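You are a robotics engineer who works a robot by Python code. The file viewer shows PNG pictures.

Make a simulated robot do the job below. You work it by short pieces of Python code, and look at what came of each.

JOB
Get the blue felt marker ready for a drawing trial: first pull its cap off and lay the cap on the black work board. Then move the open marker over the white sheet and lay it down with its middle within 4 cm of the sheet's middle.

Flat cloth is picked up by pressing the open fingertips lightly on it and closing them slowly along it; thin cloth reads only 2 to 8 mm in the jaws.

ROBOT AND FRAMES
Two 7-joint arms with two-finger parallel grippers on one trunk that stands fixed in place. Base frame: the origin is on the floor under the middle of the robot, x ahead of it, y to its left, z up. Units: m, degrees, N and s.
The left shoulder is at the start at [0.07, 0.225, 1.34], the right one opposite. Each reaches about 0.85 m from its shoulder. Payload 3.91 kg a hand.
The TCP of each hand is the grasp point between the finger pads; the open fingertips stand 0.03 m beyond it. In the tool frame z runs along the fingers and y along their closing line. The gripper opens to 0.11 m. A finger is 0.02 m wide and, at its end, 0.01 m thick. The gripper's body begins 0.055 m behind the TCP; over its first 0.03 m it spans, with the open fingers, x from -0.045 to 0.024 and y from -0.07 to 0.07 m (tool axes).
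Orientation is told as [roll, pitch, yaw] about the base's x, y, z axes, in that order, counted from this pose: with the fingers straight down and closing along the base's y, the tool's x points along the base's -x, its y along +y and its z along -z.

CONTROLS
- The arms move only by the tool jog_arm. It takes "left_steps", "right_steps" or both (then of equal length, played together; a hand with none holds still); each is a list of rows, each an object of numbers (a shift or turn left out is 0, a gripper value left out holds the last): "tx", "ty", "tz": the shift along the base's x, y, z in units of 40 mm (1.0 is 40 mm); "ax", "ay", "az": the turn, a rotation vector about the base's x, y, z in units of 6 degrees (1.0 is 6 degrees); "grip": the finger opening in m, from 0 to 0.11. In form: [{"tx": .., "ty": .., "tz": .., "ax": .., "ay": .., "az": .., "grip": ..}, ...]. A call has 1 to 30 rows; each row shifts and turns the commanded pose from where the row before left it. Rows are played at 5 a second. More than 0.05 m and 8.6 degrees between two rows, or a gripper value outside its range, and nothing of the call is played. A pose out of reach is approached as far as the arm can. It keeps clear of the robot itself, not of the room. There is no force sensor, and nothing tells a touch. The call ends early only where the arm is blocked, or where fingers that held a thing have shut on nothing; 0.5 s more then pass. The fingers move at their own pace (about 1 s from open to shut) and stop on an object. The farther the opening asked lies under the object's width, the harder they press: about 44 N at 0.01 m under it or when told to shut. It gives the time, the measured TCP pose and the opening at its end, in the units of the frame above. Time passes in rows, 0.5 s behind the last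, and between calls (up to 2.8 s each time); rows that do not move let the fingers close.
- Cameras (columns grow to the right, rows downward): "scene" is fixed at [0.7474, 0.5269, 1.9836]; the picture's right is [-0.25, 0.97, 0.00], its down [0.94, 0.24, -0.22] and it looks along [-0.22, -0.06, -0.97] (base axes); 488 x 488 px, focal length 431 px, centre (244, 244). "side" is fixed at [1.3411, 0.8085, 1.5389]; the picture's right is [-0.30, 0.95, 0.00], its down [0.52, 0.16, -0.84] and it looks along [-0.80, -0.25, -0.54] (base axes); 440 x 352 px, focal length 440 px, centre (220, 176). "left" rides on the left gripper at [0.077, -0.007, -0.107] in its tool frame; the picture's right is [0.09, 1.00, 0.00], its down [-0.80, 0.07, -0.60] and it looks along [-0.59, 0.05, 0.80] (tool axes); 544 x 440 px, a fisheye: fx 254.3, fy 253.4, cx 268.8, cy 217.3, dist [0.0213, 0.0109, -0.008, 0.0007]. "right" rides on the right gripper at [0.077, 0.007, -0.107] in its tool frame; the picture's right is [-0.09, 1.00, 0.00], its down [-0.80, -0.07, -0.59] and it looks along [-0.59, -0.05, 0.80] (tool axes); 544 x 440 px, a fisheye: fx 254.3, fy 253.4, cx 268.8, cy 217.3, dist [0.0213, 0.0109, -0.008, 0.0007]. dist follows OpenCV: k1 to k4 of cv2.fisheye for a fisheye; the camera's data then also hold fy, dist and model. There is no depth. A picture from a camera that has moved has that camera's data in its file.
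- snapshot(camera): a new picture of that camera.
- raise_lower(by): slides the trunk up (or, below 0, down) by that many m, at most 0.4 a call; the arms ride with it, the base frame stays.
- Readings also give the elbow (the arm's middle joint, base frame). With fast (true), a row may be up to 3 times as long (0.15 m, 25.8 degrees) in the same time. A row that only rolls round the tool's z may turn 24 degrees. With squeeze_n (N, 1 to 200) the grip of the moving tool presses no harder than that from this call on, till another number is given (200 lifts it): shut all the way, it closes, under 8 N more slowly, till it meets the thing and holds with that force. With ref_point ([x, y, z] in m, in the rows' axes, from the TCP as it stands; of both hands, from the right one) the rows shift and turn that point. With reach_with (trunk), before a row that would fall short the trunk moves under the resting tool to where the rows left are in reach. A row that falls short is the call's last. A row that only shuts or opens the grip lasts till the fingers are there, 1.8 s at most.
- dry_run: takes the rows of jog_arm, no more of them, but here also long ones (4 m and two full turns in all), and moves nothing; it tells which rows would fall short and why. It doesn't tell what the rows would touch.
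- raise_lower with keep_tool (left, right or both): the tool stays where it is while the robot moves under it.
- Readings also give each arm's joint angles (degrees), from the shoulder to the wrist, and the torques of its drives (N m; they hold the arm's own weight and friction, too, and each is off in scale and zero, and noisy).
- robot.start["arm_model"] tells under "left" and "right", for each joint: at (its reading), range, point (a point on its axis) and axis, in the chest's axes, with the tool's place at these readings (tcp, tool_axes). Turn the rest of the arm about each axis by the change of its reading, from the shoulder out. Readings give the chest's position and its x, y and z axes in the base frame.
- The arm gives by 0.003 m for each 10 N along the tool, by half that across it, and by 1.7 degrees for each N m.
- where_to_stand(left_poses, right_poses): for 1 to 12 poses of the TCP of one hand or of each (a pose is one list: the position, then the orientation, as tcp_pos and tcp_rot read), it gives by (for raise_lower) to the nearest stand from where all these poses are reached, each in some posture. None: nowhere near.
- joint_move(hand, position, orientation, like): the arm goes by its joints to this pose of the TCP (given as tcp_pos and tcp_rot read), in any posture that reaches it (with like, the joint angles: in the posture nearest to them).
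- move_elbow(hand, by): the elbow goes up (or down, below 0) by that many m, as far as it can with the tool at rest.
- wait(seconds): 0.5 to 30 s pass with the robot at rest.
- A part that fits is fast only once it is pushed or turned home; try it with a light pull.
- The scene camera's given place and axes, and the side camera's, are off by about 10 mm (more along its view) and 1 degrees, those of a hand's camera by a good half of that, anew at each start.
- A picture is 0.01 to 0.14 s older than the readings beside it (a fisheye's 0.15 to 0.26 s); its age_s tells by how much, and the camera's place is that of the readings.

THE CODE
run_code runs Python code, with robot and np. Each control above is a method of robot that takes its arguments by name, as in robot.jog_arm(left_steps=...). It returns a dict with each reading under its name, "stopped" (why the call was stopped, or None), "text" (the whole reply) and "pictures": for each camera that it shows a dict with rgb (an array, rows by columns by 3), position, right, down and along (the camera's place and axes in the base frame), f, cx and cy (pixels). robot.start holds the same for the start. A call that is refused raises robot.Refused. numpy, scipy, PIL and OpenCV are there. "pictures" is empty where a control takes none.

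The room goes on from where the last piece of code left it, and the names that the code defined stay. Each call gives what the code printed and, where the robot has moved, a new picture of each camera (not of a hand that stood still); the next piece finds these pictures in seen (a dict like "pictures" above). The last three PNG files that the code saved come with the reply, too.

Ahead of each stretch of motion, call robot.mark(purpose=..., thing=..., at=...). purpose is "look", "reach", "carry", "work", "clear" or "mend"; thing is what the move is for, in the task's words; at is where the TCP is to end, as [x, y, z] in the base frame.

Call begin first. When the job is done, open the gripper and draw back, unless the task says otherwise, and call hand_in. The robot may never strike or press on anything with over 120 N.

Request:
begin()

```text
The code runs in /workdir/runs/start0.
time_s: 0.0
left_tcp_pos: [0.3509, 0.3734, 1.0625]
left_tcp_rot: [-0.1, 0.2, 0.0]
left_gripper_width: 0.1103
left_joint angles: [-14.8, 111.6, 0.7, 125.7, -65.7, 8.4, 130.5]
left_joint torques: [7.94, 10.83, 6.49, -1.42, -0.02, 0.11, 0.01]
left_elbow: [0.1167, 0.5038, 1.4416]
right_tcp_pos: [0.3755, 0.0156, 1.1544]
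right_tcp_rot: [-0.1, 0.0, 0.0]
right_gripper_width: 0.1099
right_joint angles: [122.6, 11.3, -106.3, 111.3, -69.2, 26.1, -169.8]
right_joint torques: [13.35, 2.57, 7.14, -3.09, 0.03, -0.01, -0.08]
right_elbow: [0.3227, -0.2657, 1.4995]
trunk travel left (down, up): [-0.835, 0.105]
chest position: [0.0038, 0.0032, 1.3392]
chest axes: [[1.0, 0.0, -0.0033], [0.0, 1.0, -0.0018], [0.0033, 0.0018, 1.0]]
at 0 s; pictures: scene, right, left, side
```

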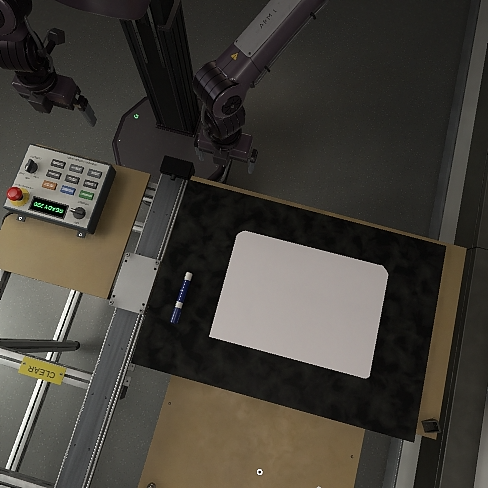

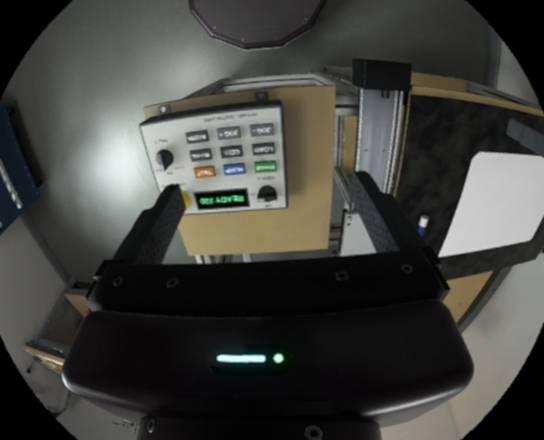

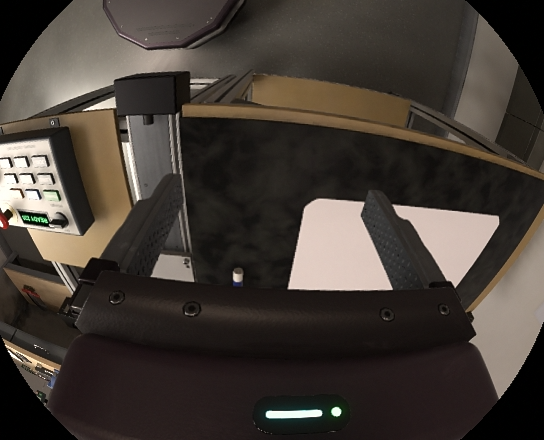

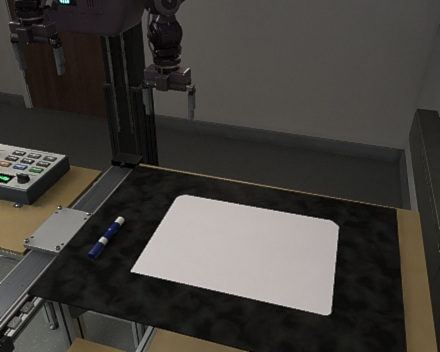

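```python
from PIL import Image
import cv2, json
S=robot.start
print(S.keys())
for k,v in S['pictures'].items():
    print(k,{a:(b if a!='rgb' else b.shape) for a,b in v.items()})
print(S['arm_model'])
def crop(p,box,s,name):
    im=Image.fromarray(p['rgb']).crop(box); im=im.resize((im.width*s,im.height*s),Image.BICUBIC); im.save(name)
P=S['pictures']
crop(P['scene'],(150,255,220,335),12,'a.png')
crop(P['side'],(70,200,150,275),12,'b.png')
crop(P['right'],(390,190,470,270),10,'c.png')
```

```text
dict_keys(['stopped', 'text', 'time_s', 'left_tcp_pos', 'left_tcp_rot', 'left_gripper_width', 'left_joint angles', 'left_joint torques', 'left_elbow', 'right_tcp_pos', 'right_tcp_rot', 'right_gripper_width', 'right_joint angles', 'right_joint torques', 'right_elbow', 'trunk travel left (down, up)', 'chest position', 'chest axes', 'pictures', 'arm_model'])
scene {'position': array([0.7474, 0.5269, 1.9836]), 'right': array([-0.2452,  0.9695,  0.    ]), 'down': array([ 0.9448,  0.239 , -0.2243]), 'along': array([-0.2174, -0.055 , -0.9745]), 'f': 430.9, 'cx': 244.0, 'cy': 244.0, 'age_s': 0.044, 'rgb': (488, 488, 3)}
right {'position': array([0.2971, 0.0236, 1.2634]), 'right': array([ 0.0875,  0.9962, -0.0013]), 'down': array([ 0.8006, -0.0696,  0.5951]), 'along': array([ 0.5927, -0.053 , -0.8037]), 'f': 254.3, 'cx': 268.8, 'cy': 217.3, 'fy': 253.4, 'dist': array([ 0.0213,  0.0109, -0.008 ,  0.0007]), 'model': 'fisheye', 'age_s': 0.224, 'rgb': (440, 544, 3)}
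left {'position': array([0.2736, 0.3669, 1.1691]), 'right': array([-0.088 ,  0.9961, -0.0014]), 'down': array([0.8007, 0.0716, 0.5949]), 'along': array([ 0.5927,  0.0513, -0.8038]), 'f': 254.3, 'cx': 268.8, 'cy': 217.3, 'fy': 253.4, 'dist': array([ 0.0213,  0.0109, -0.008 ,  0.0007]), 'model': 'fisheye', 'age_s': 0.188, 'rgb': (440, 544, 3)}
side {'position': array([1.3411, 0.8085, 1.5389]), 'right': array([-0.2972,  0.9548,  0.    ]), 'down': array([ 0.5175,  0.1611, -0.8404]), 'along': array([-0.8024, -0.2498, -0.542 ]), 'f': 439.6, 'cx': 220.0, 'cy': 176.0, 'age_s': 0.028, 'rgb': (352, 440, 3)}
{'left': {'at': [-14.77, 111.64, 0.72, 125.7, -65.7, 8.37, 130.49], 'range': [[-66.0, 170.0], [-23.0, 147.0], [-147.0, 147.0], [2.0, 144.0], [-84.0, 84.0], [-115.0, 115.0], [-172.0, 172.0]], 'point': [[0.0656, 0.1526, 0.0007], [0.0656, 0.2226, 0.0008], [0.0739, 0.3062, 0.0331], [0.1128, 0.5011, 0.1036], [0.3349, 0.3607, -0.0087], [0.3424, 0.3692, -0.0828], [0.3427, 0.3693, -0.1378]], 'axis': [[0.0, -1.0, -0.0018], [0.9678, 0.0005, -0.2518], [-0.0929, -0.9289, -0.3586], [-0.2218, 0.3704, -0.902], [-0.6418, -0.7519, -0.1509], [-0.7603, 0.6495, -0.0026], [-0.0055, -0.0025, 1.0]], 'slides': [False, False, False, False, False, False, False], 'tcp': [0.3434, 0.3697, -0.2728], 'tool_axes': [[-1.0, 0.0003, -0.0055], [0.0003, 1.0, 0.0025], [0.0055, 0.0025, -1.0]]}, 'right': {'at': [122.61, 11.35, -106.27, 111.34, -69.25, 26.12, -169.75], 'range': [[-66.0, 170.0], [-23.0, 147.0], [-147.0, 147.0], [2.0, 144.0], [-84.0, 84.0], [-115.0, 115.0], [-172.0, 172.0]], 'point': [[0.0656, -0.1574, 0.0001], [0.0656, -0.2274, 0.0], [0.1397, -0.2452, 0.0478], [0.319, -0.2679, 0.1566], [0.3336, 0.0057, 0.0755], [0.3665, 0.0117, 0.0084], [0.3669, 0.0119, -0.0466]], 'axis': [[0.0, -1.0, -0.0018], [0.5417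, 0.0015, -0.8406], [0.8242, -0.1977, 0.5307], [-0.4736, 0.2732, 0.8373], [0.8807, 0.1585, 0.4465], [-0.1779, 0.9841, 0.0015], [0.0065, 0.0027, -1.0]], 'slides': [False, False, False, False, False, False, False], 'tcp': [0.3677, 0.0122, -0.1816], 'tool_axes': [[-1.0, 0.0001, -0.0065], [0.0001, 1.0, 0.0027], [0.0065, 0.0027, -1.0]]}}
at 0 s; pictures: a.png, b.png, c.png
```

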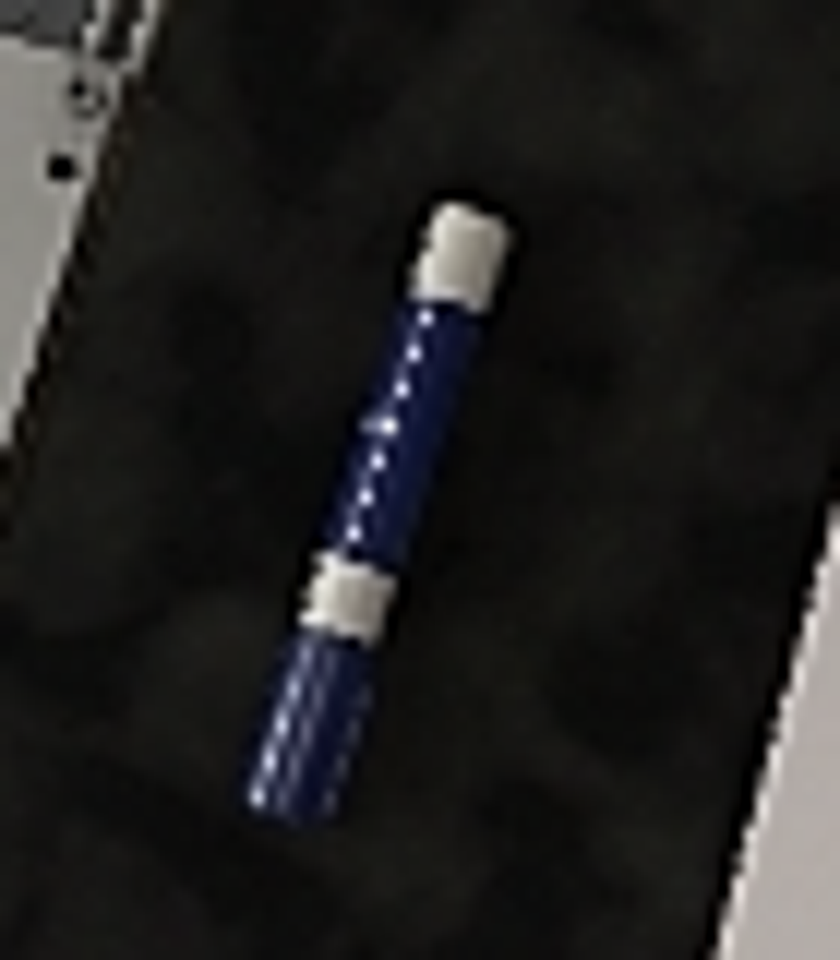

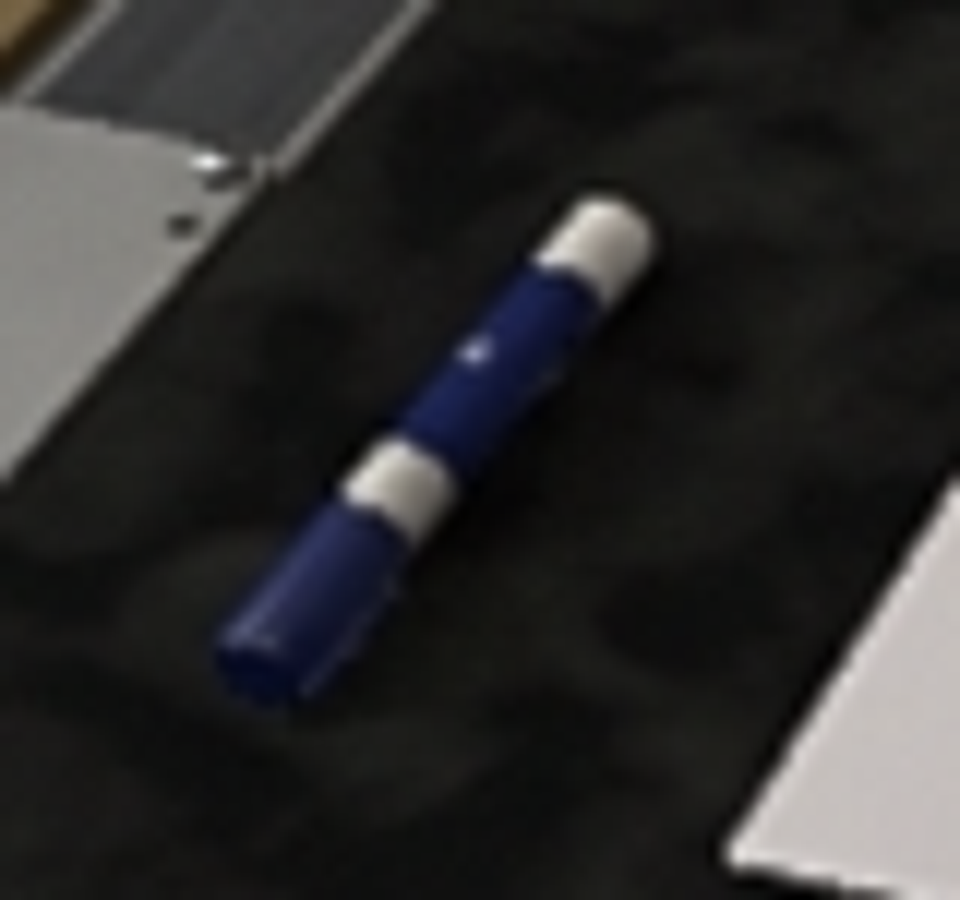

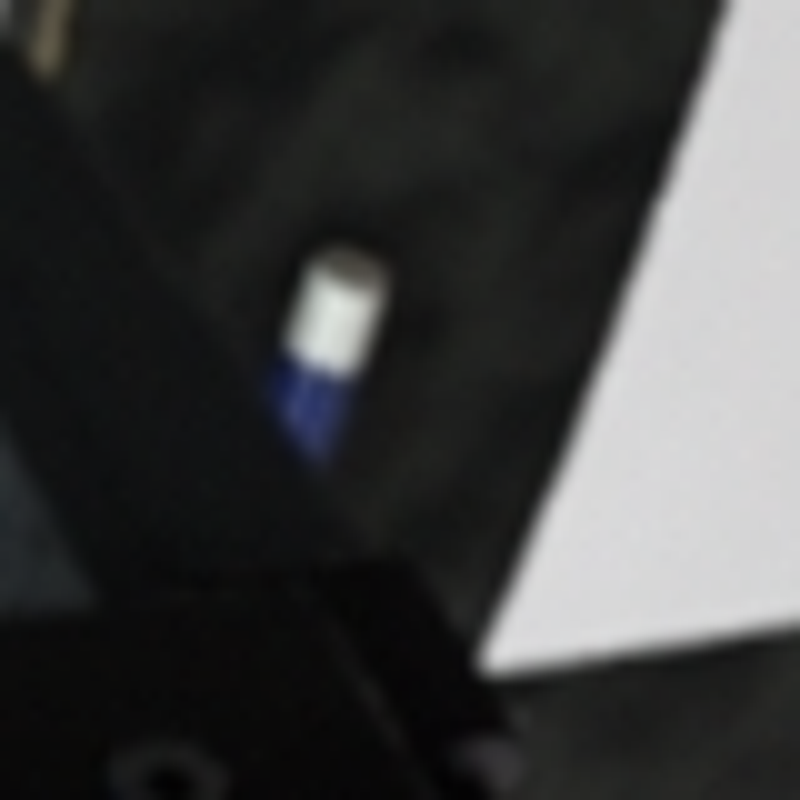

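```python
def ray(p,u,v):
    if p.get('model')=='fisheye':
        K=np.array([[p['f'],0,p['cx']],[0,p['fy'],p['cy']],[0,0,1.]])
        x,y=cv2.fisheye.undistortPoints(np.array([[[u,v]]],float),K,np.array(p['dist'],float))[0,0]
    else:
        x=(u-p['cx'])/p['f'];y=(v-p['cy'])/p['f']
    d=x*p['right']+y*p['down']+p['along']
    return np.array(p['position']),d/np.linalg.norm(d)
def proj(p,X):
    d=np.array(X)-p['position']; c=np.array([d@p['right'],d@p['down'],d@p['along']])
    if p.get('model')=='fisheye':
        r=np.hypot(c[0],c[1]);th=np.arctan2(r,c[2]);k=p['dist']
        td=th*(1+k[0]*th**2+k[1]*th**4+k[2]*th**6+k[3]*th**8)
        return np.array([p['cx']+p['f']*td*c[0]/r,p['cy']+p['fy']*td*c[1]/r])
    return np.array([p['cx']+p['f']*c[0]/c[2],p['cy']+p['f']*c[1]/c[2]])
def tri(obs):
    A=np.zeros((3,3));b=np.zeros(3);R=[]
    for p,u,v in obs:
        o,d=ray(p,u,v);M=np.eye(3)-np.outer(d,d);A+=M;b+=M@o;R.append((o,M))
    X=np.linalg.solve(A,b)
    return X.round(4),[round(float(np.linalg.norm(M@(X-o))),4) for o,M in R]
def onz(p,u,v,z):
    o,d=ray(p,u,v);return (o+d*(z-o[2])/d[2]).round(4)
crop(P['scene'],(110,150,480,460),3,'a.png')
crop(P['side'],(20,150,440,352),3,'b.png')
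crop(P['left'],(170,80,544,310),3,'c.png')
sc,sd,L,Rr=P['scene'],P['side'],P['left'],P['right']
print('white end',tri([(sc,150+462/12,255+255/12),(sd,70+598/12,200+250/12),(Rr,390+33.5,190+31.5),(L,238,274)]))
print('band',tri([(sc,150+348/12,255+598/12),(sd,70+398/12,200+490/12)]))
print('capend',tri([(sc,150+292/12,255+815/12),(sd,70+262/12,200+675/12)]))
print('sheet',tri([(sc,209.5,338),(sd,130.3,271.7),(Rr,437.7,257.3)]))
print('sheet',tri([(sc,370,378),(sd,331,316)]))
```

```text
white end (array([0.622 , 0.3389, 0.8748]), [0.0076, 0.0061, 0.006, 0.0037])
band (array([0.6985, 0.3385, 0.8797]), [0.0053, 0.0053])
capend (array([0.7455, 0.3382, 0.875 ]), [0.0062, 0.0062])
sheet (array([0.7586, 0.4329, 0.8667]), [0.0065, 0.0036, 0.0034])
sheet (array([0.7531, 0.8462, 0.8725]), [0.0028, 0.0028])
at 0 s; pictures: a.png, b.png, c.png
```

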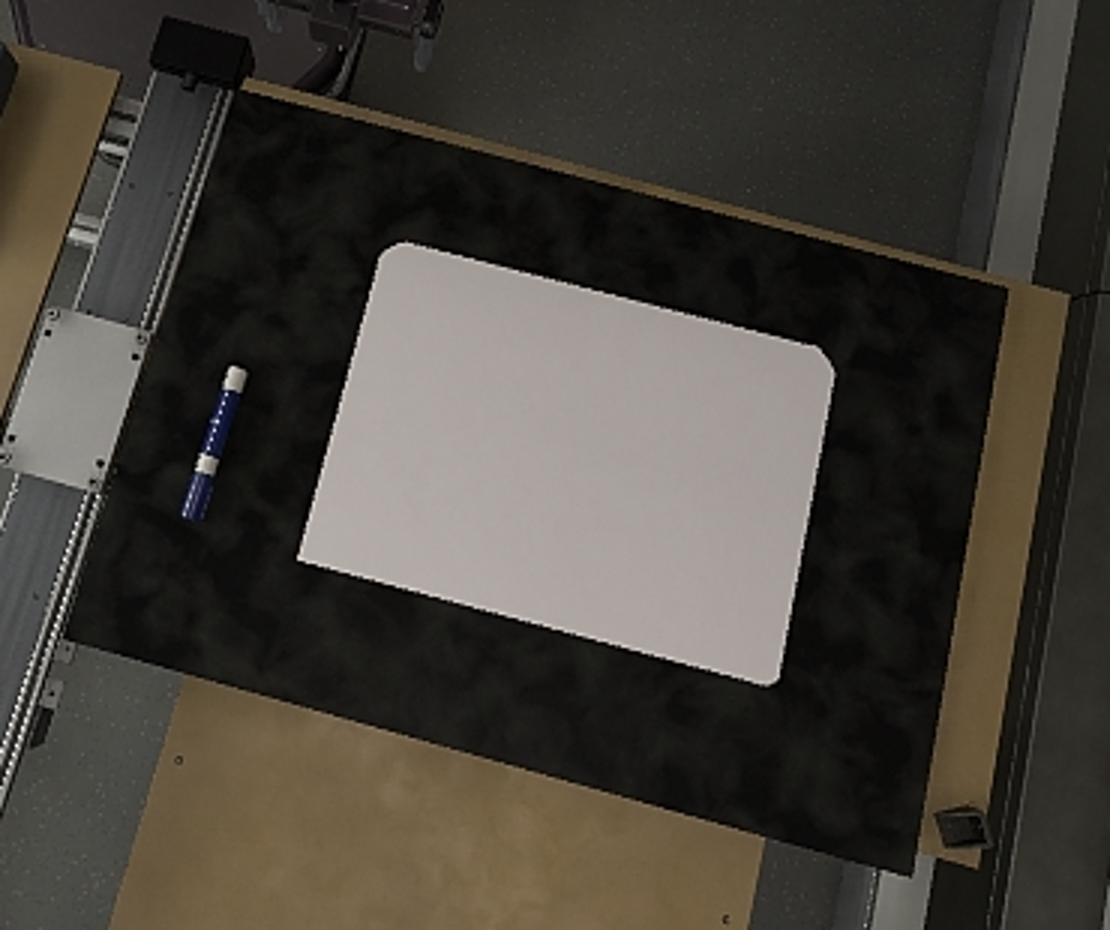

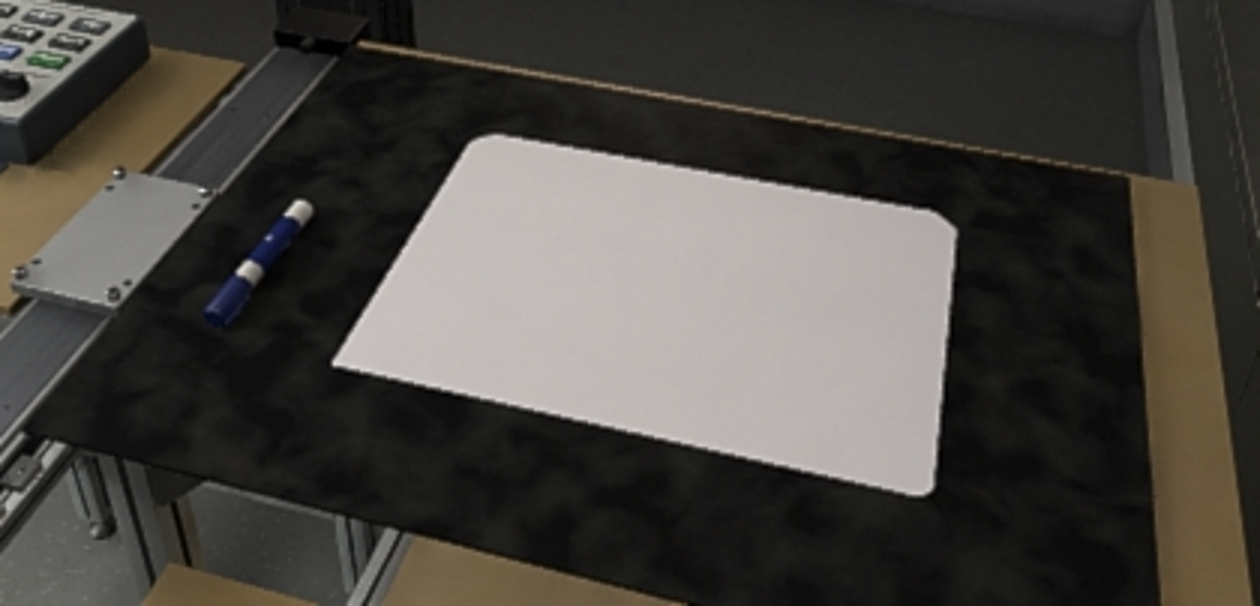

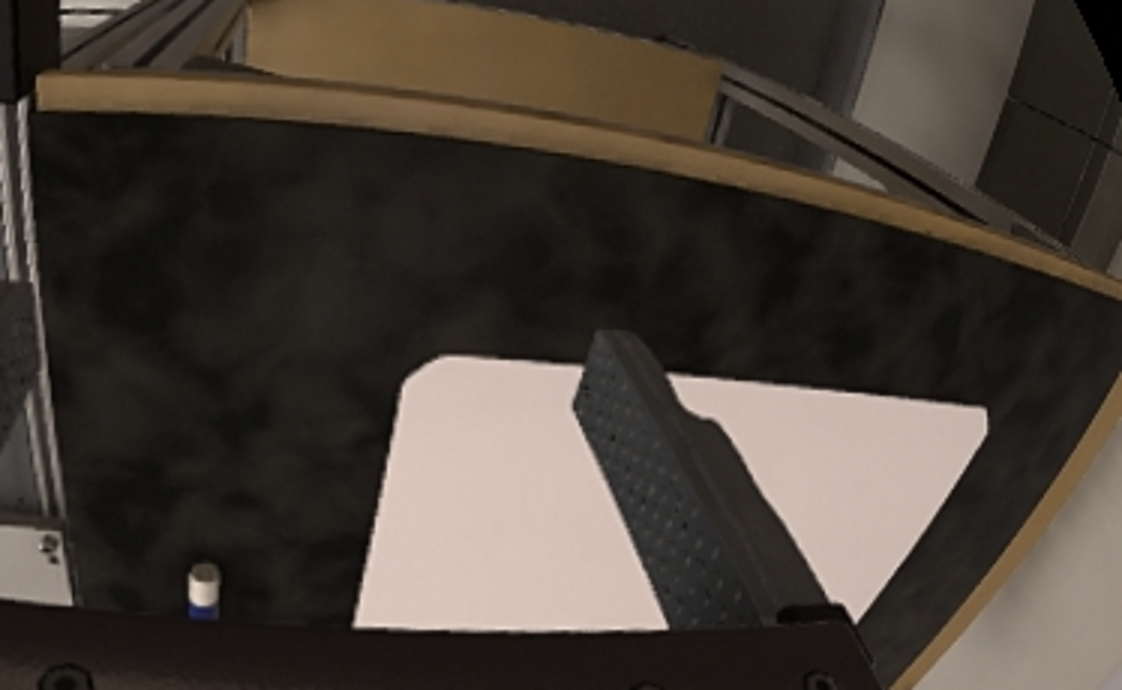

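```python
from scipy.spatial.transform import Rotation as Ro, Slerp
def crop(p,box,s,name,g=1.0):
    a=(255*(p['rgb']/255.)**g).astype(np.uint8)
    im=Image.fromarray(a).crop(box); im=im.resize((im.width*s,im.height*s),Image.BICUBIC); im.save(name)
crop(sc,(0,0,290,200),4,'a.png',0.55)
crop(sd,(0,0,220,180),5,'b.png',0.55)
crop(L,(0,0,544,440),2,'c.png',0.6)
R0=np.diag([-1.,1,-1])
def RR(rpy): return Ro.from_euler('xyz',rpy,degrees=True)
def rows_line(p0,r0,p1,r1,n,g=None):
    d=(np.array(p1)-np.array(p0))/n/0.04
    w=(RR(r1)*RR(r0).inv()).as_rotvec(degrees=True)/n/6
    out=[dict(tx=d[0],ty=d[1],tz=d[2],ax=w[0],ay=w[1],az=w[2]) for i in range(n)]
    out=[{k:float(v) for k,v in r.items()} for r in out]
    if g is not None: out[0]['grip']=g
    return out
for nm,(u,v) in dict(b1=(110+238/3,150+90/3),b2=(110+1008/3,150+288/3),b3=(110+913/3,150+876/3),b4=(110+65/3,150+638/3)).items(): print(nm,onz(sc,u,v,0.868))
print('block',tri([(sc,110+253/3,150+37/3),(sd,20+368/3,150+18/3),(L,190,71)]))
print('plate',tri([(sc,110+150/3,150+330/3),(sd,20+216/3,150+190/3),(L,170+60/3,80+532/3)]))
Lp=[[0.65,0.338,0.90,0,-20,0],[0.50,0.38,1.0,0,-20,-90],[0.61,0.64,0.90,0,-20,-60]]
for Rp in ([[0.50,0.29,1.0,0,35,-90],[0.5,0.22,1.0,0,35,-90],[0.47,0.32,0.9,0,35,-90]],[[0.50,0.29,1.0,0,-30,90],[0.47,0.32,0.9,0,-30,90]]):
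    print(robot.where_to_stand(left_poses=Lp,right_poses=Rp)['text'])
```

```text
b1 [0.3603 0.2738 0.868 ]
b2 [0.3724 0.985  0.868 ]
b3 [0.8714 0.9804 0.868 ]
b4 [0.8623 0.2665 0.868 ]
block (array([0.304 , 0.2632, 0.8624]), [0.0084, 0.0226, 0.0148])
plate (array([0.5992, 0.253 , 0.8646]), [0.0079, 0.0099, 0.0025])
by: None
by: None
at 0 s; pictures: scene, side, a.png, b.png, c.png
```

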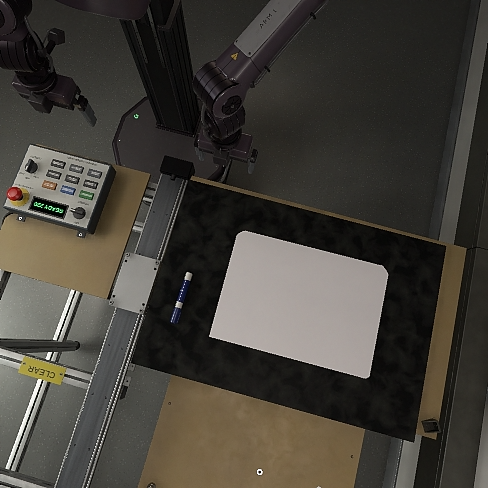

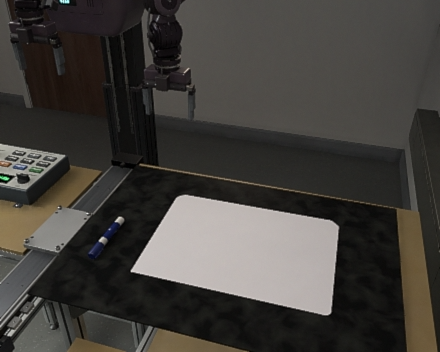

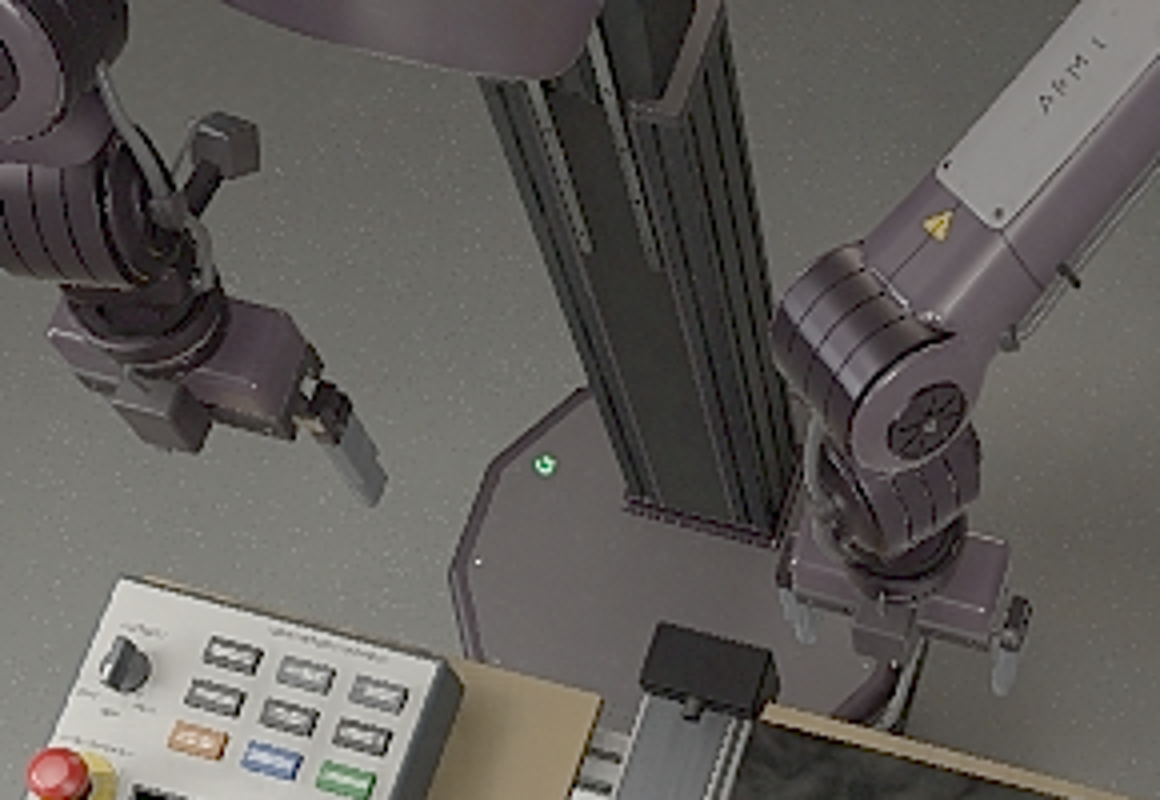

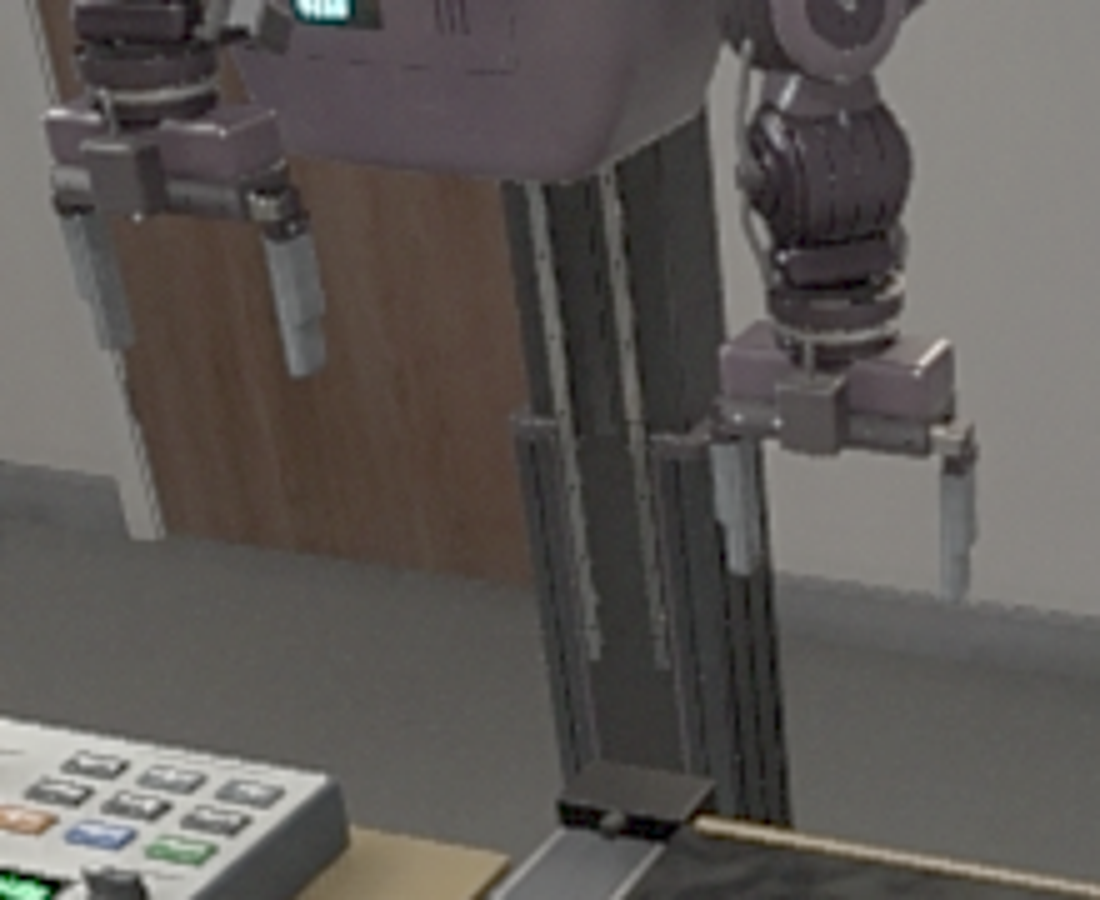

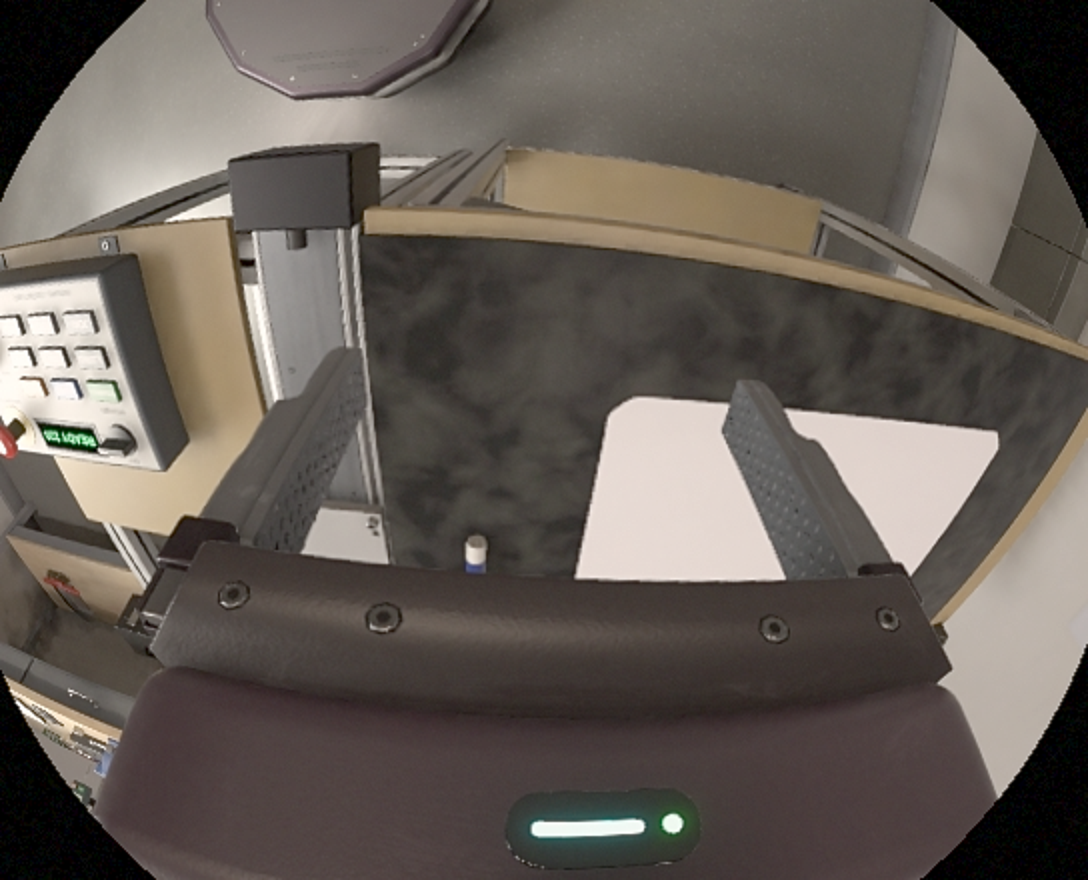

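```python
from scipy.optimize import least_squares
AM=S['arm_model']
CP=np.array(S['chest position']);CA=np.array(S['chest axes']).T
def fk(h,q,dz=0,pts=False):
    m=AM[h];R=np.eye(3);t=np.zeros(3);ps=[]
    for i in range(7):
        a=np.array(m['axis'][i]);a/=np.linalg.norm(a);p=np.array(m['point'][i])
        ps.append(CP+[0,0,dz]+CA@(R@p+t))
        Ri=Ro.from_rotvec(a*np.radians(q[i]-m['at'][i])).as_matrix()
        t=t+R@(p-Ri@p);R=R@Ri
    X=CP+[0,0,dz]+CA@(R@np.array(m['tcp'])+t);T=CA@R@np.array(m['tool_axes']).T
    return (X,T,ps) if pts else (X,T)
print(fk('left',AM['left']['at']),fk('right',AM['right']['at']))
def ik(h,p,rpy,dz=0,q0=None):
    m=AM[h];rg=np.array(m['range']);q0=np.array(m['at'] if q0 is None else q0,float)
    q0=np.clip(q0,rg[:,0]+1.1,rg[:,1]-1.1)
    T=RR(rpy).as_matrix()@R0
    def f(q):
        X,R=fk(h,q,dz);return np.r_[(X-p)*1000,Ro.from_matrix(R@T.T).as_rotvec(degrees=True)*3,(q-q0)*0.005]
    r=least_squares(f,q0,bounds=(rg[:,0]+1,rg[:,1]-1),max_nfev=60)
    return r.x.round(0),round(float(np.linalg.norm(r.fun[:6])),1)
for h in('left','right'):
    p=np.array(AM[h]['point']+[AM[h]['tcp']]);print(np.linalg.norm(np.diff(p,axis=0),axis=1))
for p in Lp+[[0.61,0.64,0.90,0,-20,0],[0.61,0.64,0.90,0,-20,35],[0.59,0.63,0.90,0,-30,35],[0.65,0.338,0.90,0,-30,0]]:
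    print('L',p,robot.where_to_stand(left_poses=[p])['text'])
for p in [[0.50,0.29,1.0,0,35,-90],[0.47,0.32,0.9,0,35,-90],[0.42,0.32,0.9,0,35,-90],[0.42,0.32,0.9,0,45,-90],[0.42,0.32,0.9,0,45,-120],[0.42,0.32,0.9,0,-45,60]]:
    print('R',p,robot.where_to_stand(right_poses=[p])['text'])
```

```text
(array([0.34629976, 0.37240896, 1.06460132]), array([[-1.00001815e+00,  3.08250000e-04,  2.20000000e-03],
       [ 2.90100000e-04,  1.00000450e+00,  7.00000000e-04],
       [-2.20054000e-03,  6.99010000e-04, -1.00002265e+00]])) (array([0.37090072, 0.01507312, 1.15636463]), array([[-1.00002145e+00,  1.08910000e-04,  3.20000000e-03],
       [ 8.83000000e-05,  1.00000486e+00,  9.00000000e-04],
       [-3.20018000e-03,  8.99670000e-04, -1.00002631e+00]]))
[0.07000007 0.09000633 0.21087786 0.2857479  0.07496206 0.05500091
 0.13500241]
[0.07000007 0.08995827 0.21095312 0.28573997 0.07497213 0.05500182
 0.1350027 ]
L [0.65, 0.338, 0.9, 0, -20, 0] by: -0.2
L [0.5, 0.38, 1.0, 0, -20, -90] by: 0.0
L [0.61, 0.64, 0.9, 0, -20, -60] by: None
L [0.61, 0.64, 0.9, 0, -20, 0] by: None
L [0.61, 0.64, 0.9, 0, -20, 35] by: -0.2
L [0.59, 0.63, 0.9, 0, -30, 35] by: -0.2
L [0.65, 0.338, 0.9, 0, -30, 0] by: -0.1
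R [0.5, 0.29, 1.0, 0, 35, -90] by: -0.2
R [0.47, 0.32, 0.9, 0, 35, -90] by: None
R [0.42, 0.32, 0.9, 0, 35, -90] by: -0.3
R [0.42, 0.32, 0.9, 0, 45, -90] by: -0.3
R [0.42, 0.32, 0.9, 0, 45, -120] by: -0.2
R [0.42, 0.32, 0.9, 0, -45, 60] by: -0.2
at 0 s; pictures: scene, side
```

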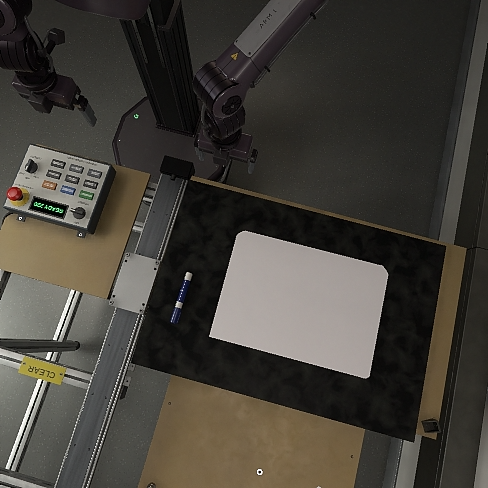

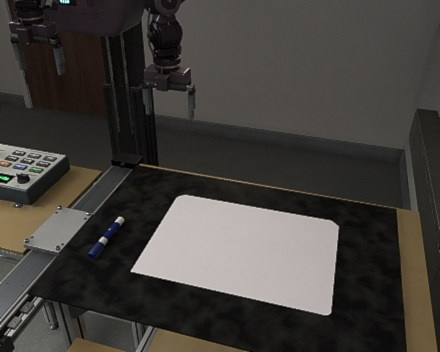

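```python
def chain(h,poses,dz,n=6):
    q=np.array(AM[h]['at']);p0=np.array(S[h+'_tcp_pos']);r0=[0,0,0]
    for k in range(1,5): q,e=ik(h,p0,r0,dz*k/4,q)
    print(h,'lowered',q,e,fk(h,q,dz,True)[2][3].round(2))
    for ps in poses:
        p1=np.array(ps[:3]);r1=ps[3:]
        sl=Slerp([0,1],Ro.concatenate([RR(r0),RR(r1)]));em=0
        for k in range(1,n+1):
            q,e=ik(h,p0+(p1-p0)*k/n,sl(k/n).as_euler('xyz',degrees=True),dz,q);em=max(e,em)
        print('  ',ps,q,e,em,'elbow',fk(h,q,dz,True)[2][3].round(2))
        p0,r0=p1,r1
Lp=[[0.64,0.338,0.90,0,-30,0],[0.44,0.36,1.0,0,-30,-100],[0.59,0.625,0.90,0,-30,35]]
Rp=[[0.42,0.20,1.04,0,40,-100],[0.425,0.27,1.0,0,40,-100],[0.415,0.22,1.0,0,40,-100],[0.43,0.32,0.895,0,40,-120]]
for dz in(-0.2,-0.25):
    chain('left',Lp,dz);chain('right',Rp,dz)
print(robot.where_to_stand(left_poses=Lp,right_poses=Rp)['text'])
```

```text
left lowered [  6. 127.  10. 121. -83.  40. 125.] 0.0 [0.07 0.46 1.32]
   [0.64, 0.338, 0.9, 0, -30, 0] [-53. 139.  28.  89. -32.   6. 138.] 0.0 0.0 elbow [0.27 0.42 1.27]
   [0.44, 0.36, 1.0, 0, -30, -100] [-17. 140.  -9. 101. -20.  66.  43.] 0.0 0.0 elbow [0.15 0.42 1.35]
   [0.59, 0.625, 0.9, 0, -30, 35] [-53. 126.  15.  66. -35.  13. 143.] 0.0 0.0 elbow [0.23 0.47 1.23]
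right lowered [ 164.    6. -122.  101.  -49.   68. -171.] 0.0 [ 0.16 -0.24  1.42]
   [0.42, 0.2, 1.04, 0, 40, -100] [114.   9. -97.  99. -43.  12. -68.] 0.0 0.0 elbow [ 0.34 -0.25  1.26]
   [0.425, 0.27, 1.0, 0, 40, -100] [ 110.   -5. -100.   86.  -40.    9.  -69.] 0.0 0.0 elbow [ 0.35 -0.18  1.24]
   [0.415, 0.22, 1.0, 0, 40, -100] [ 111.    5. -100.   97.  -40.    7.  -68.] 0.0 0.0 elbow [ 0.35 -0.23  1.24]
   [0.43, 0.32, 0.895, 0, 40, -120] [  99.  -20. -107.   74.  -41.  -10.  -54.] 0.0 0.0 elbow [ 0.34 -0.1   1.18]
left lowered [  8. 136.  10. 116. -83.  49. 120.] 0.0 [0.06 0.43 1.31]
   [0.64, 0.338, 0.9, 0, -30, 0] [-46. 140.  27.  90. -36.  11. 139.] 0.0 0.0 elbow [0.25 0.41 1.24]
   [0.44, 0.36, 1.0, 0, -30, -100] [-12. 143.  -9. 100. -22.  72.  44.] 0.0 0.0 elbow [0.14 0.41 1.32]
   [0.59, 0.625, 0.9, 0, -30, 35] [-45. 128.  11.  67. -39.  17. 143.] 0.0 0.0 elbow [0.22 0.46 1.21]
right lowered [ 169.    4. -126.   95.  -46.   76. -171.] 7.1 [ 0.14 -0.23  1.38]
   [0.42, 0.2, 1.04, 0, 40, -100] [120.   9. -94.  97. -45.  18. -66.] 0.0 0.0 elbow [ 0.33 -0.25  1.24]
   [0.425, 0.27, 1.0, 0, 40, -100] [116.  -4. -97.  84. -42.  15. -66.] 0.0 0.0 elbow [ 0.34 -0.18  1.22]
   [0.415, 0.22, 1.0, 0, 40, -100] [116.   5. -97.  96. -43.  13. -66.] 0.0 0.0 elbow [ 0.34 -0.23  1.22]
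   [0.43, 0.32, 0.895, 0, 40, -120] [ 106.  -20. -104.   75.  -44.   -5.  -50.] 0.0 0.0 elbow [ 0.34 -0.1   1.16]
by: -0.2
at 0 s; pictures: scene, side
```

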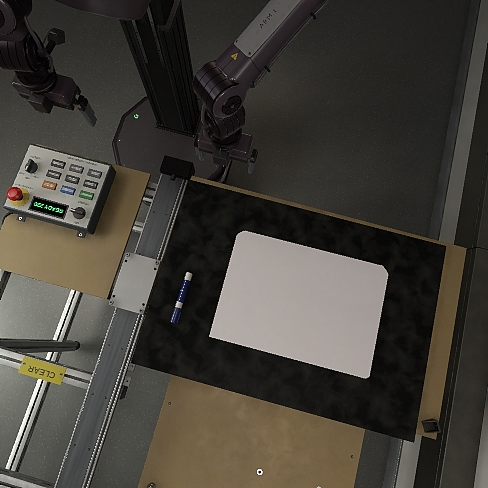

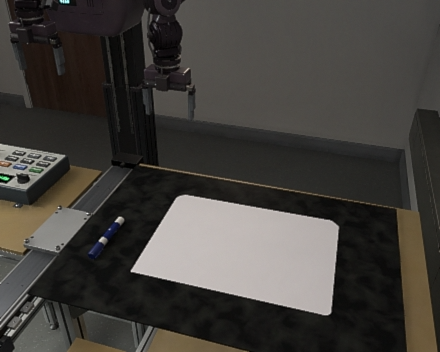

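```python
crop(sc,(0,130,200,330),5,'a.png',0.7)
crop(Rr,(130,40,430,270),4,'b.png',0.7)
crop(L,(0,60,260,300),4,'c.png',0.7)
print('green',tri([(sc,87,195),(Rr,265,166),(L,52,193),(sd,36,169.5)]))
print('knob',tri([(sc,79,213),(Rr,267,194),(L,58,220),(sd,22,178)]))
```

```text
green (array([0.4764, 0.0027, 0.8714]), [0.014, 0.0024, 0.002, 0.0129])
knob (array([0.5308, 0.    , 0.8769]), [0.0145, 0.0007, 0.0025, 0.0131])
at 0 s; pictures: a.png, b.png, c.png
```

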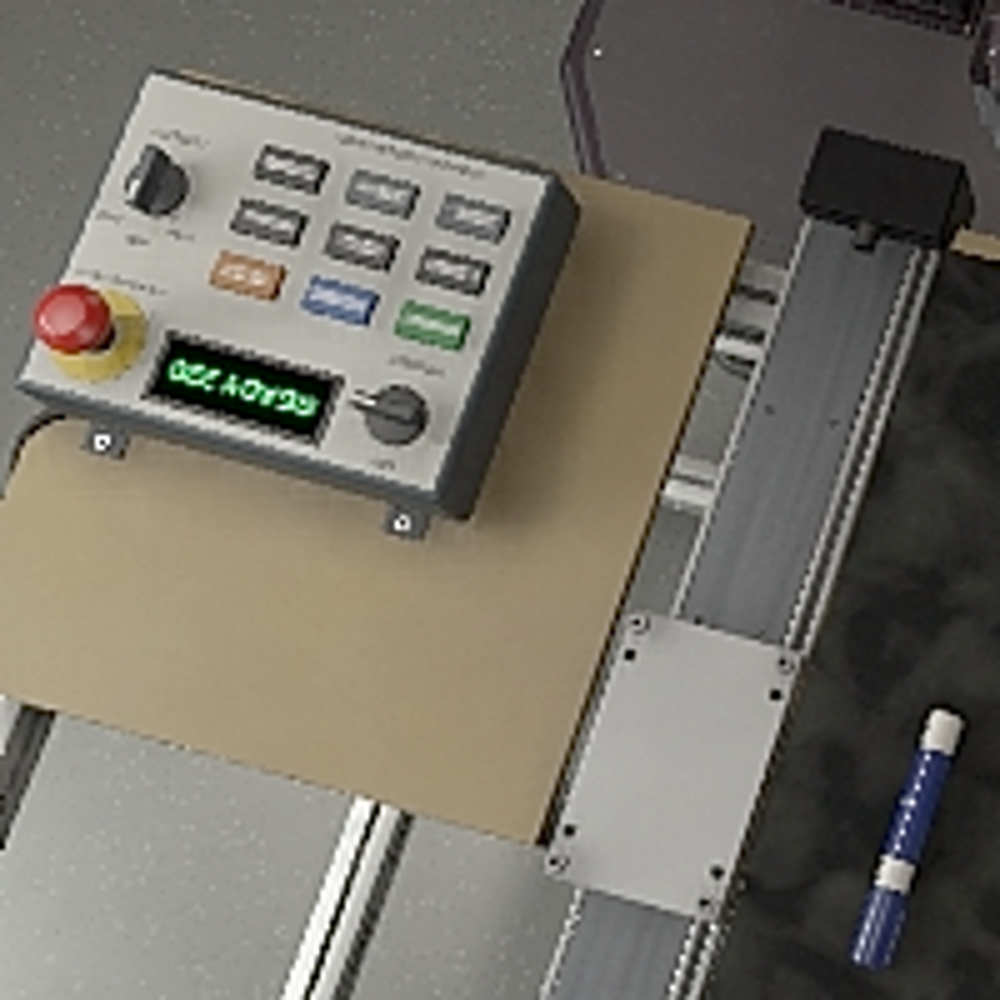

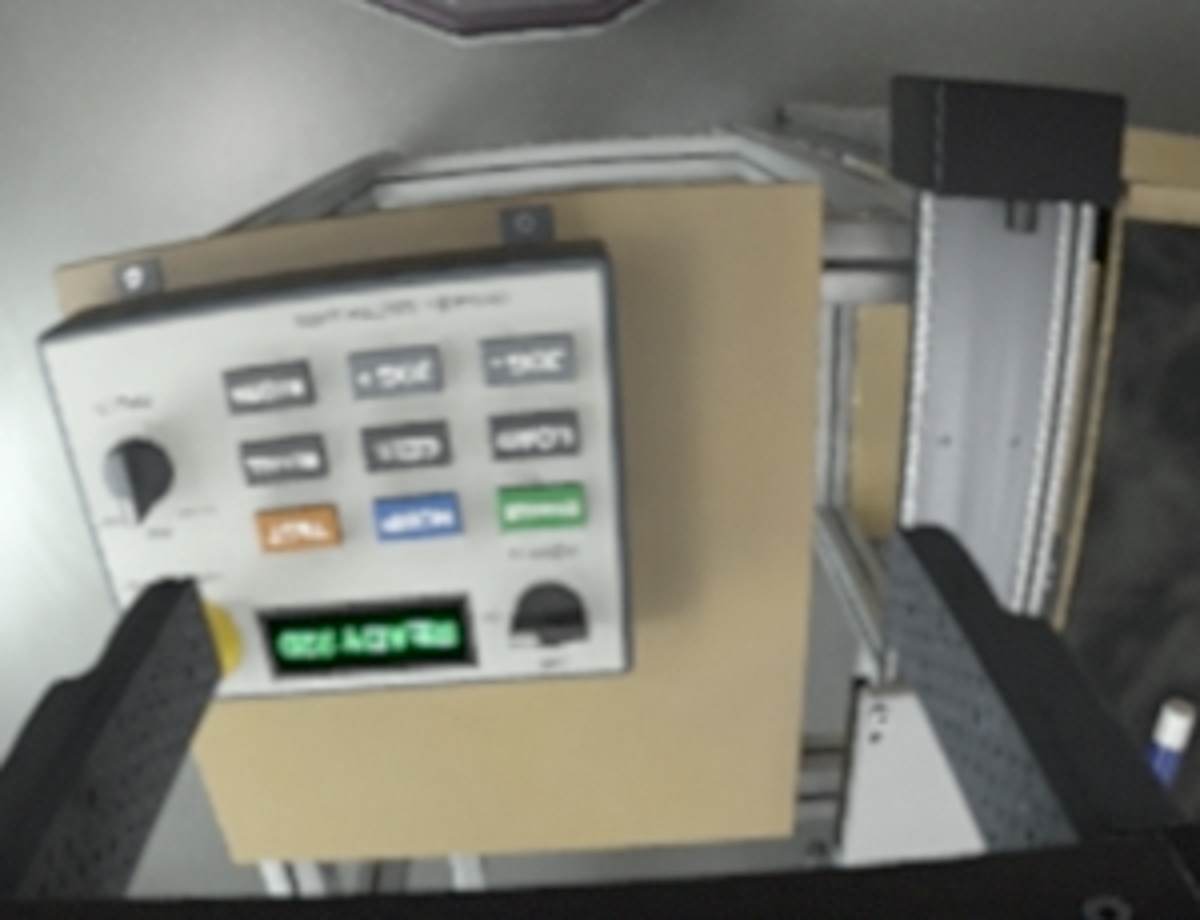

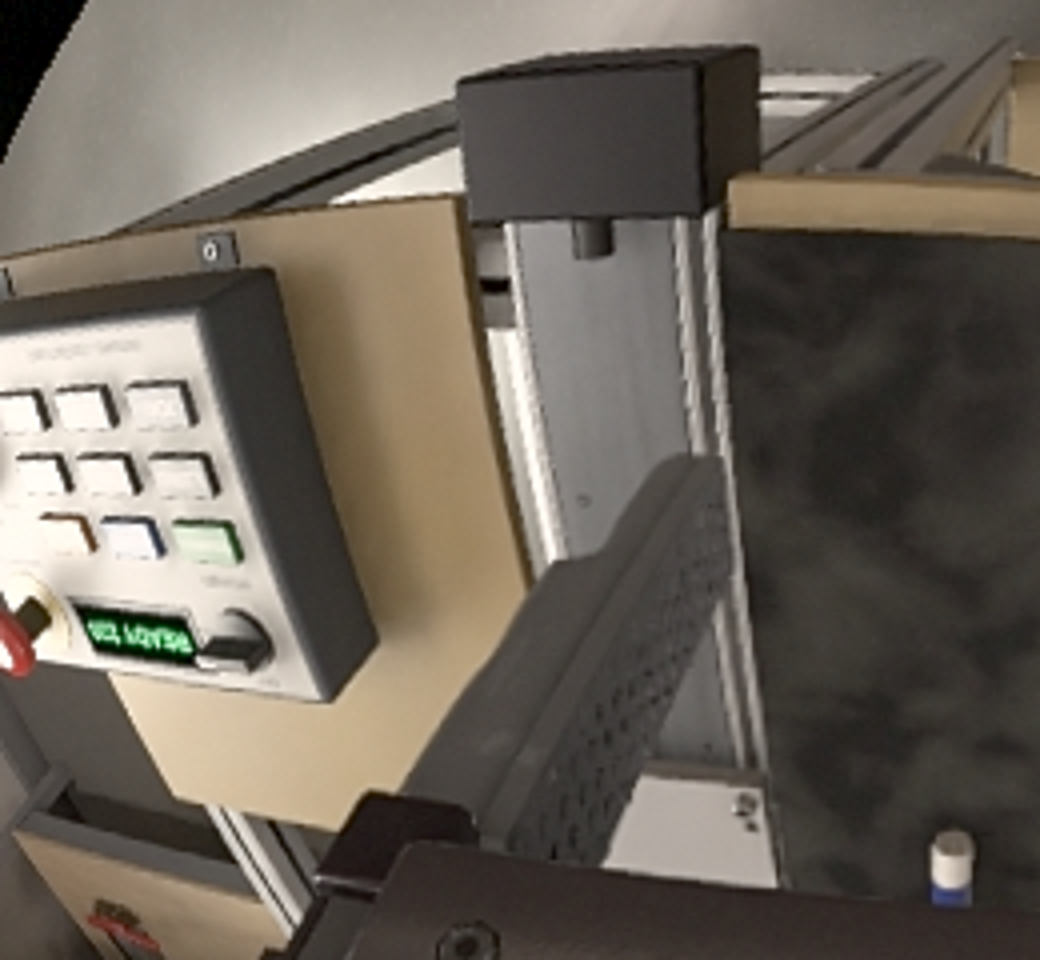

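```python
print('panel near corner',tri([(Rr,130+605/4-.5,40+260/4-.5),(L,197/4-.5,60+315/4-.5)]))
print('panel far corner',tri([(Rr,130+625/4-.5,40+668/4-.5),(L,322/4-.5,60+700/4-.5)]))
print('block',tri([(Rr,130+1125/4-.5,40+98/4-.5),(L,698/4-.5,60+63/4-.5)]))
print('board corner',tri([(Rr,130+1124/4-.5,40+220/4-.5),(L,722/4-.5,60+228/4-.5)]))
print('white end',tri([(Rr,390+33.5-.5,190+31.5-.5),(L,952/4-.5,60+860/4-.5)]))
for h,p in(('left',L),('right',Rr)):
    T=RR(S[h+'_tcp_rot']).as_matrix()@R0;X=np.array(S[h+'_tcp_pos'])
    print(h,T.T@(p['position']-X))
    a=cv2.resize((255*(p['rgb']/255.)**.6).astype(np.uint8),None,fx=3,fy=3,interpolation=cv2.INTER_CUBIC)
    for x in(-.01,.01):
        for y in(-.065,-.055,.055,.065):
            u=proj(p,X+T@[x,y,.03]);cv2.circle(a,tuple(((u+.5)*3).astype(int).tolist()),3,(255,0,0),-1)
    Image.fromarray(a[400:900,300:1300]).save(h+'.png')
```

```text
panel near corner (array([0.3755, 0.0345, 0.8671]), [0.0007, 0.0007])
panel far corner (array([0.5671, 0.0317, 0.8683]), [0.0009, 0.0009])
block (array([0.3056, 0.2535, 0.8535]), [0.0036, 0.0036])
board corner (array([0.3596, 0.2587, 0.8507]), [0.0029, 0.0029])
white end (array([0.6329, 0.3405, 0.8641]), [0.001, 0.001])
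left [ 0.07767163 -0.00668557 -0.10631802]
right [ 0.0784      0.00780975 -0.1090138 ]
at 0 s; pictures: left.png, right.png
```

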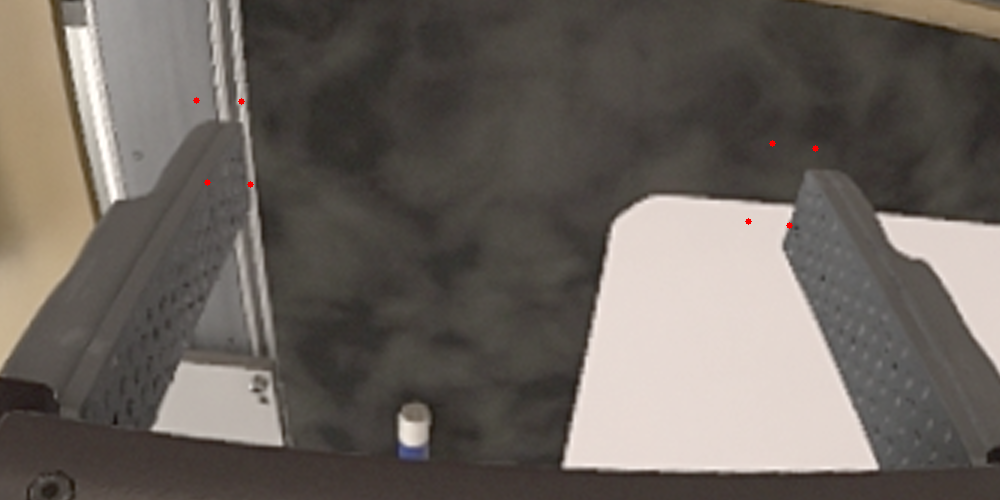

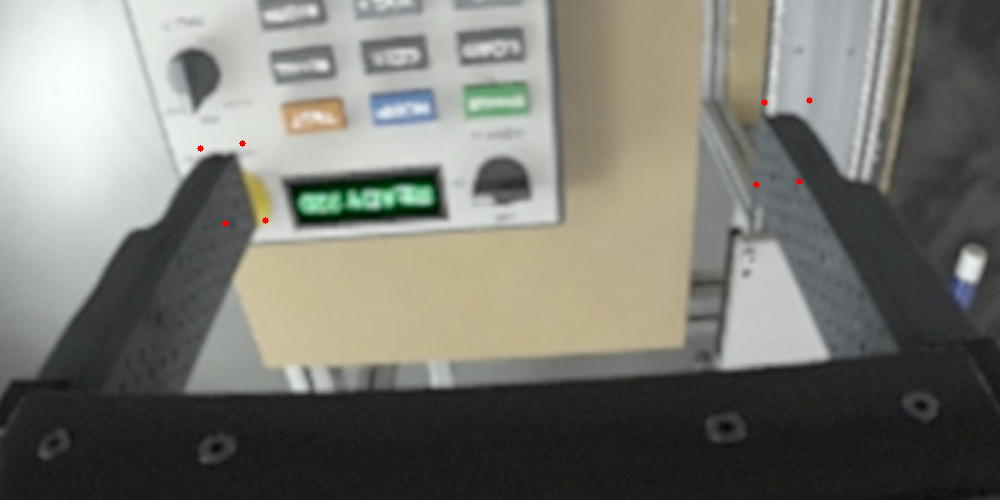

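```python
robot.mark(purpose='reach',thing='blue felt marker',at=[0.65,0.338,0.89])
r=robot.raise_lower(by=-0.2,keep_tool='left');print(r['text'])
cur=r
```

```text
time_s: 3.4
left_tcp_pos: [0.3505, 0.3732, 1.063]
left_tcp_rot: [-0.1, 0.2, 0.0]
left_gripper_width: 0.1103
left_joint angles: [7.5, 126.4, 10.0, 121.5, -84.0, 39.9, 124.5]
left_joint torques: [6.62, 9.08, 5.97, -4.44, 0.13, -0.03, 0.07]
left_elbow: [0.0665, 0.4628, 1.3224]
right_tcp_pos: [0.3758, 0.0157, 0.9551]
right_tcp_rot: [-0.1, 0.1, 0.0]
right_gripper_width: 0.1099
right_joint angles: [122.5, 11.2, -106.4, 111.1, -69.3, 26.2, -169.9]
right_joint torques: [12.54, 2.16, 7.36, -2.85, 0.05, -0.01, -0.04]
right_elbow: [0.3221, -0.2644, 1.297]
trunk travel left (down, up): [-0.635, 0.305]
chest position: [0.0043, 0.0026, 1.1406]
chest axes: [[1.0, 0.0, -0.0032], [0.0, 1.0, -0.0016], [0.0032, 0.0016, 1.0]]
at 3 s; pictures: scene, right, side
```

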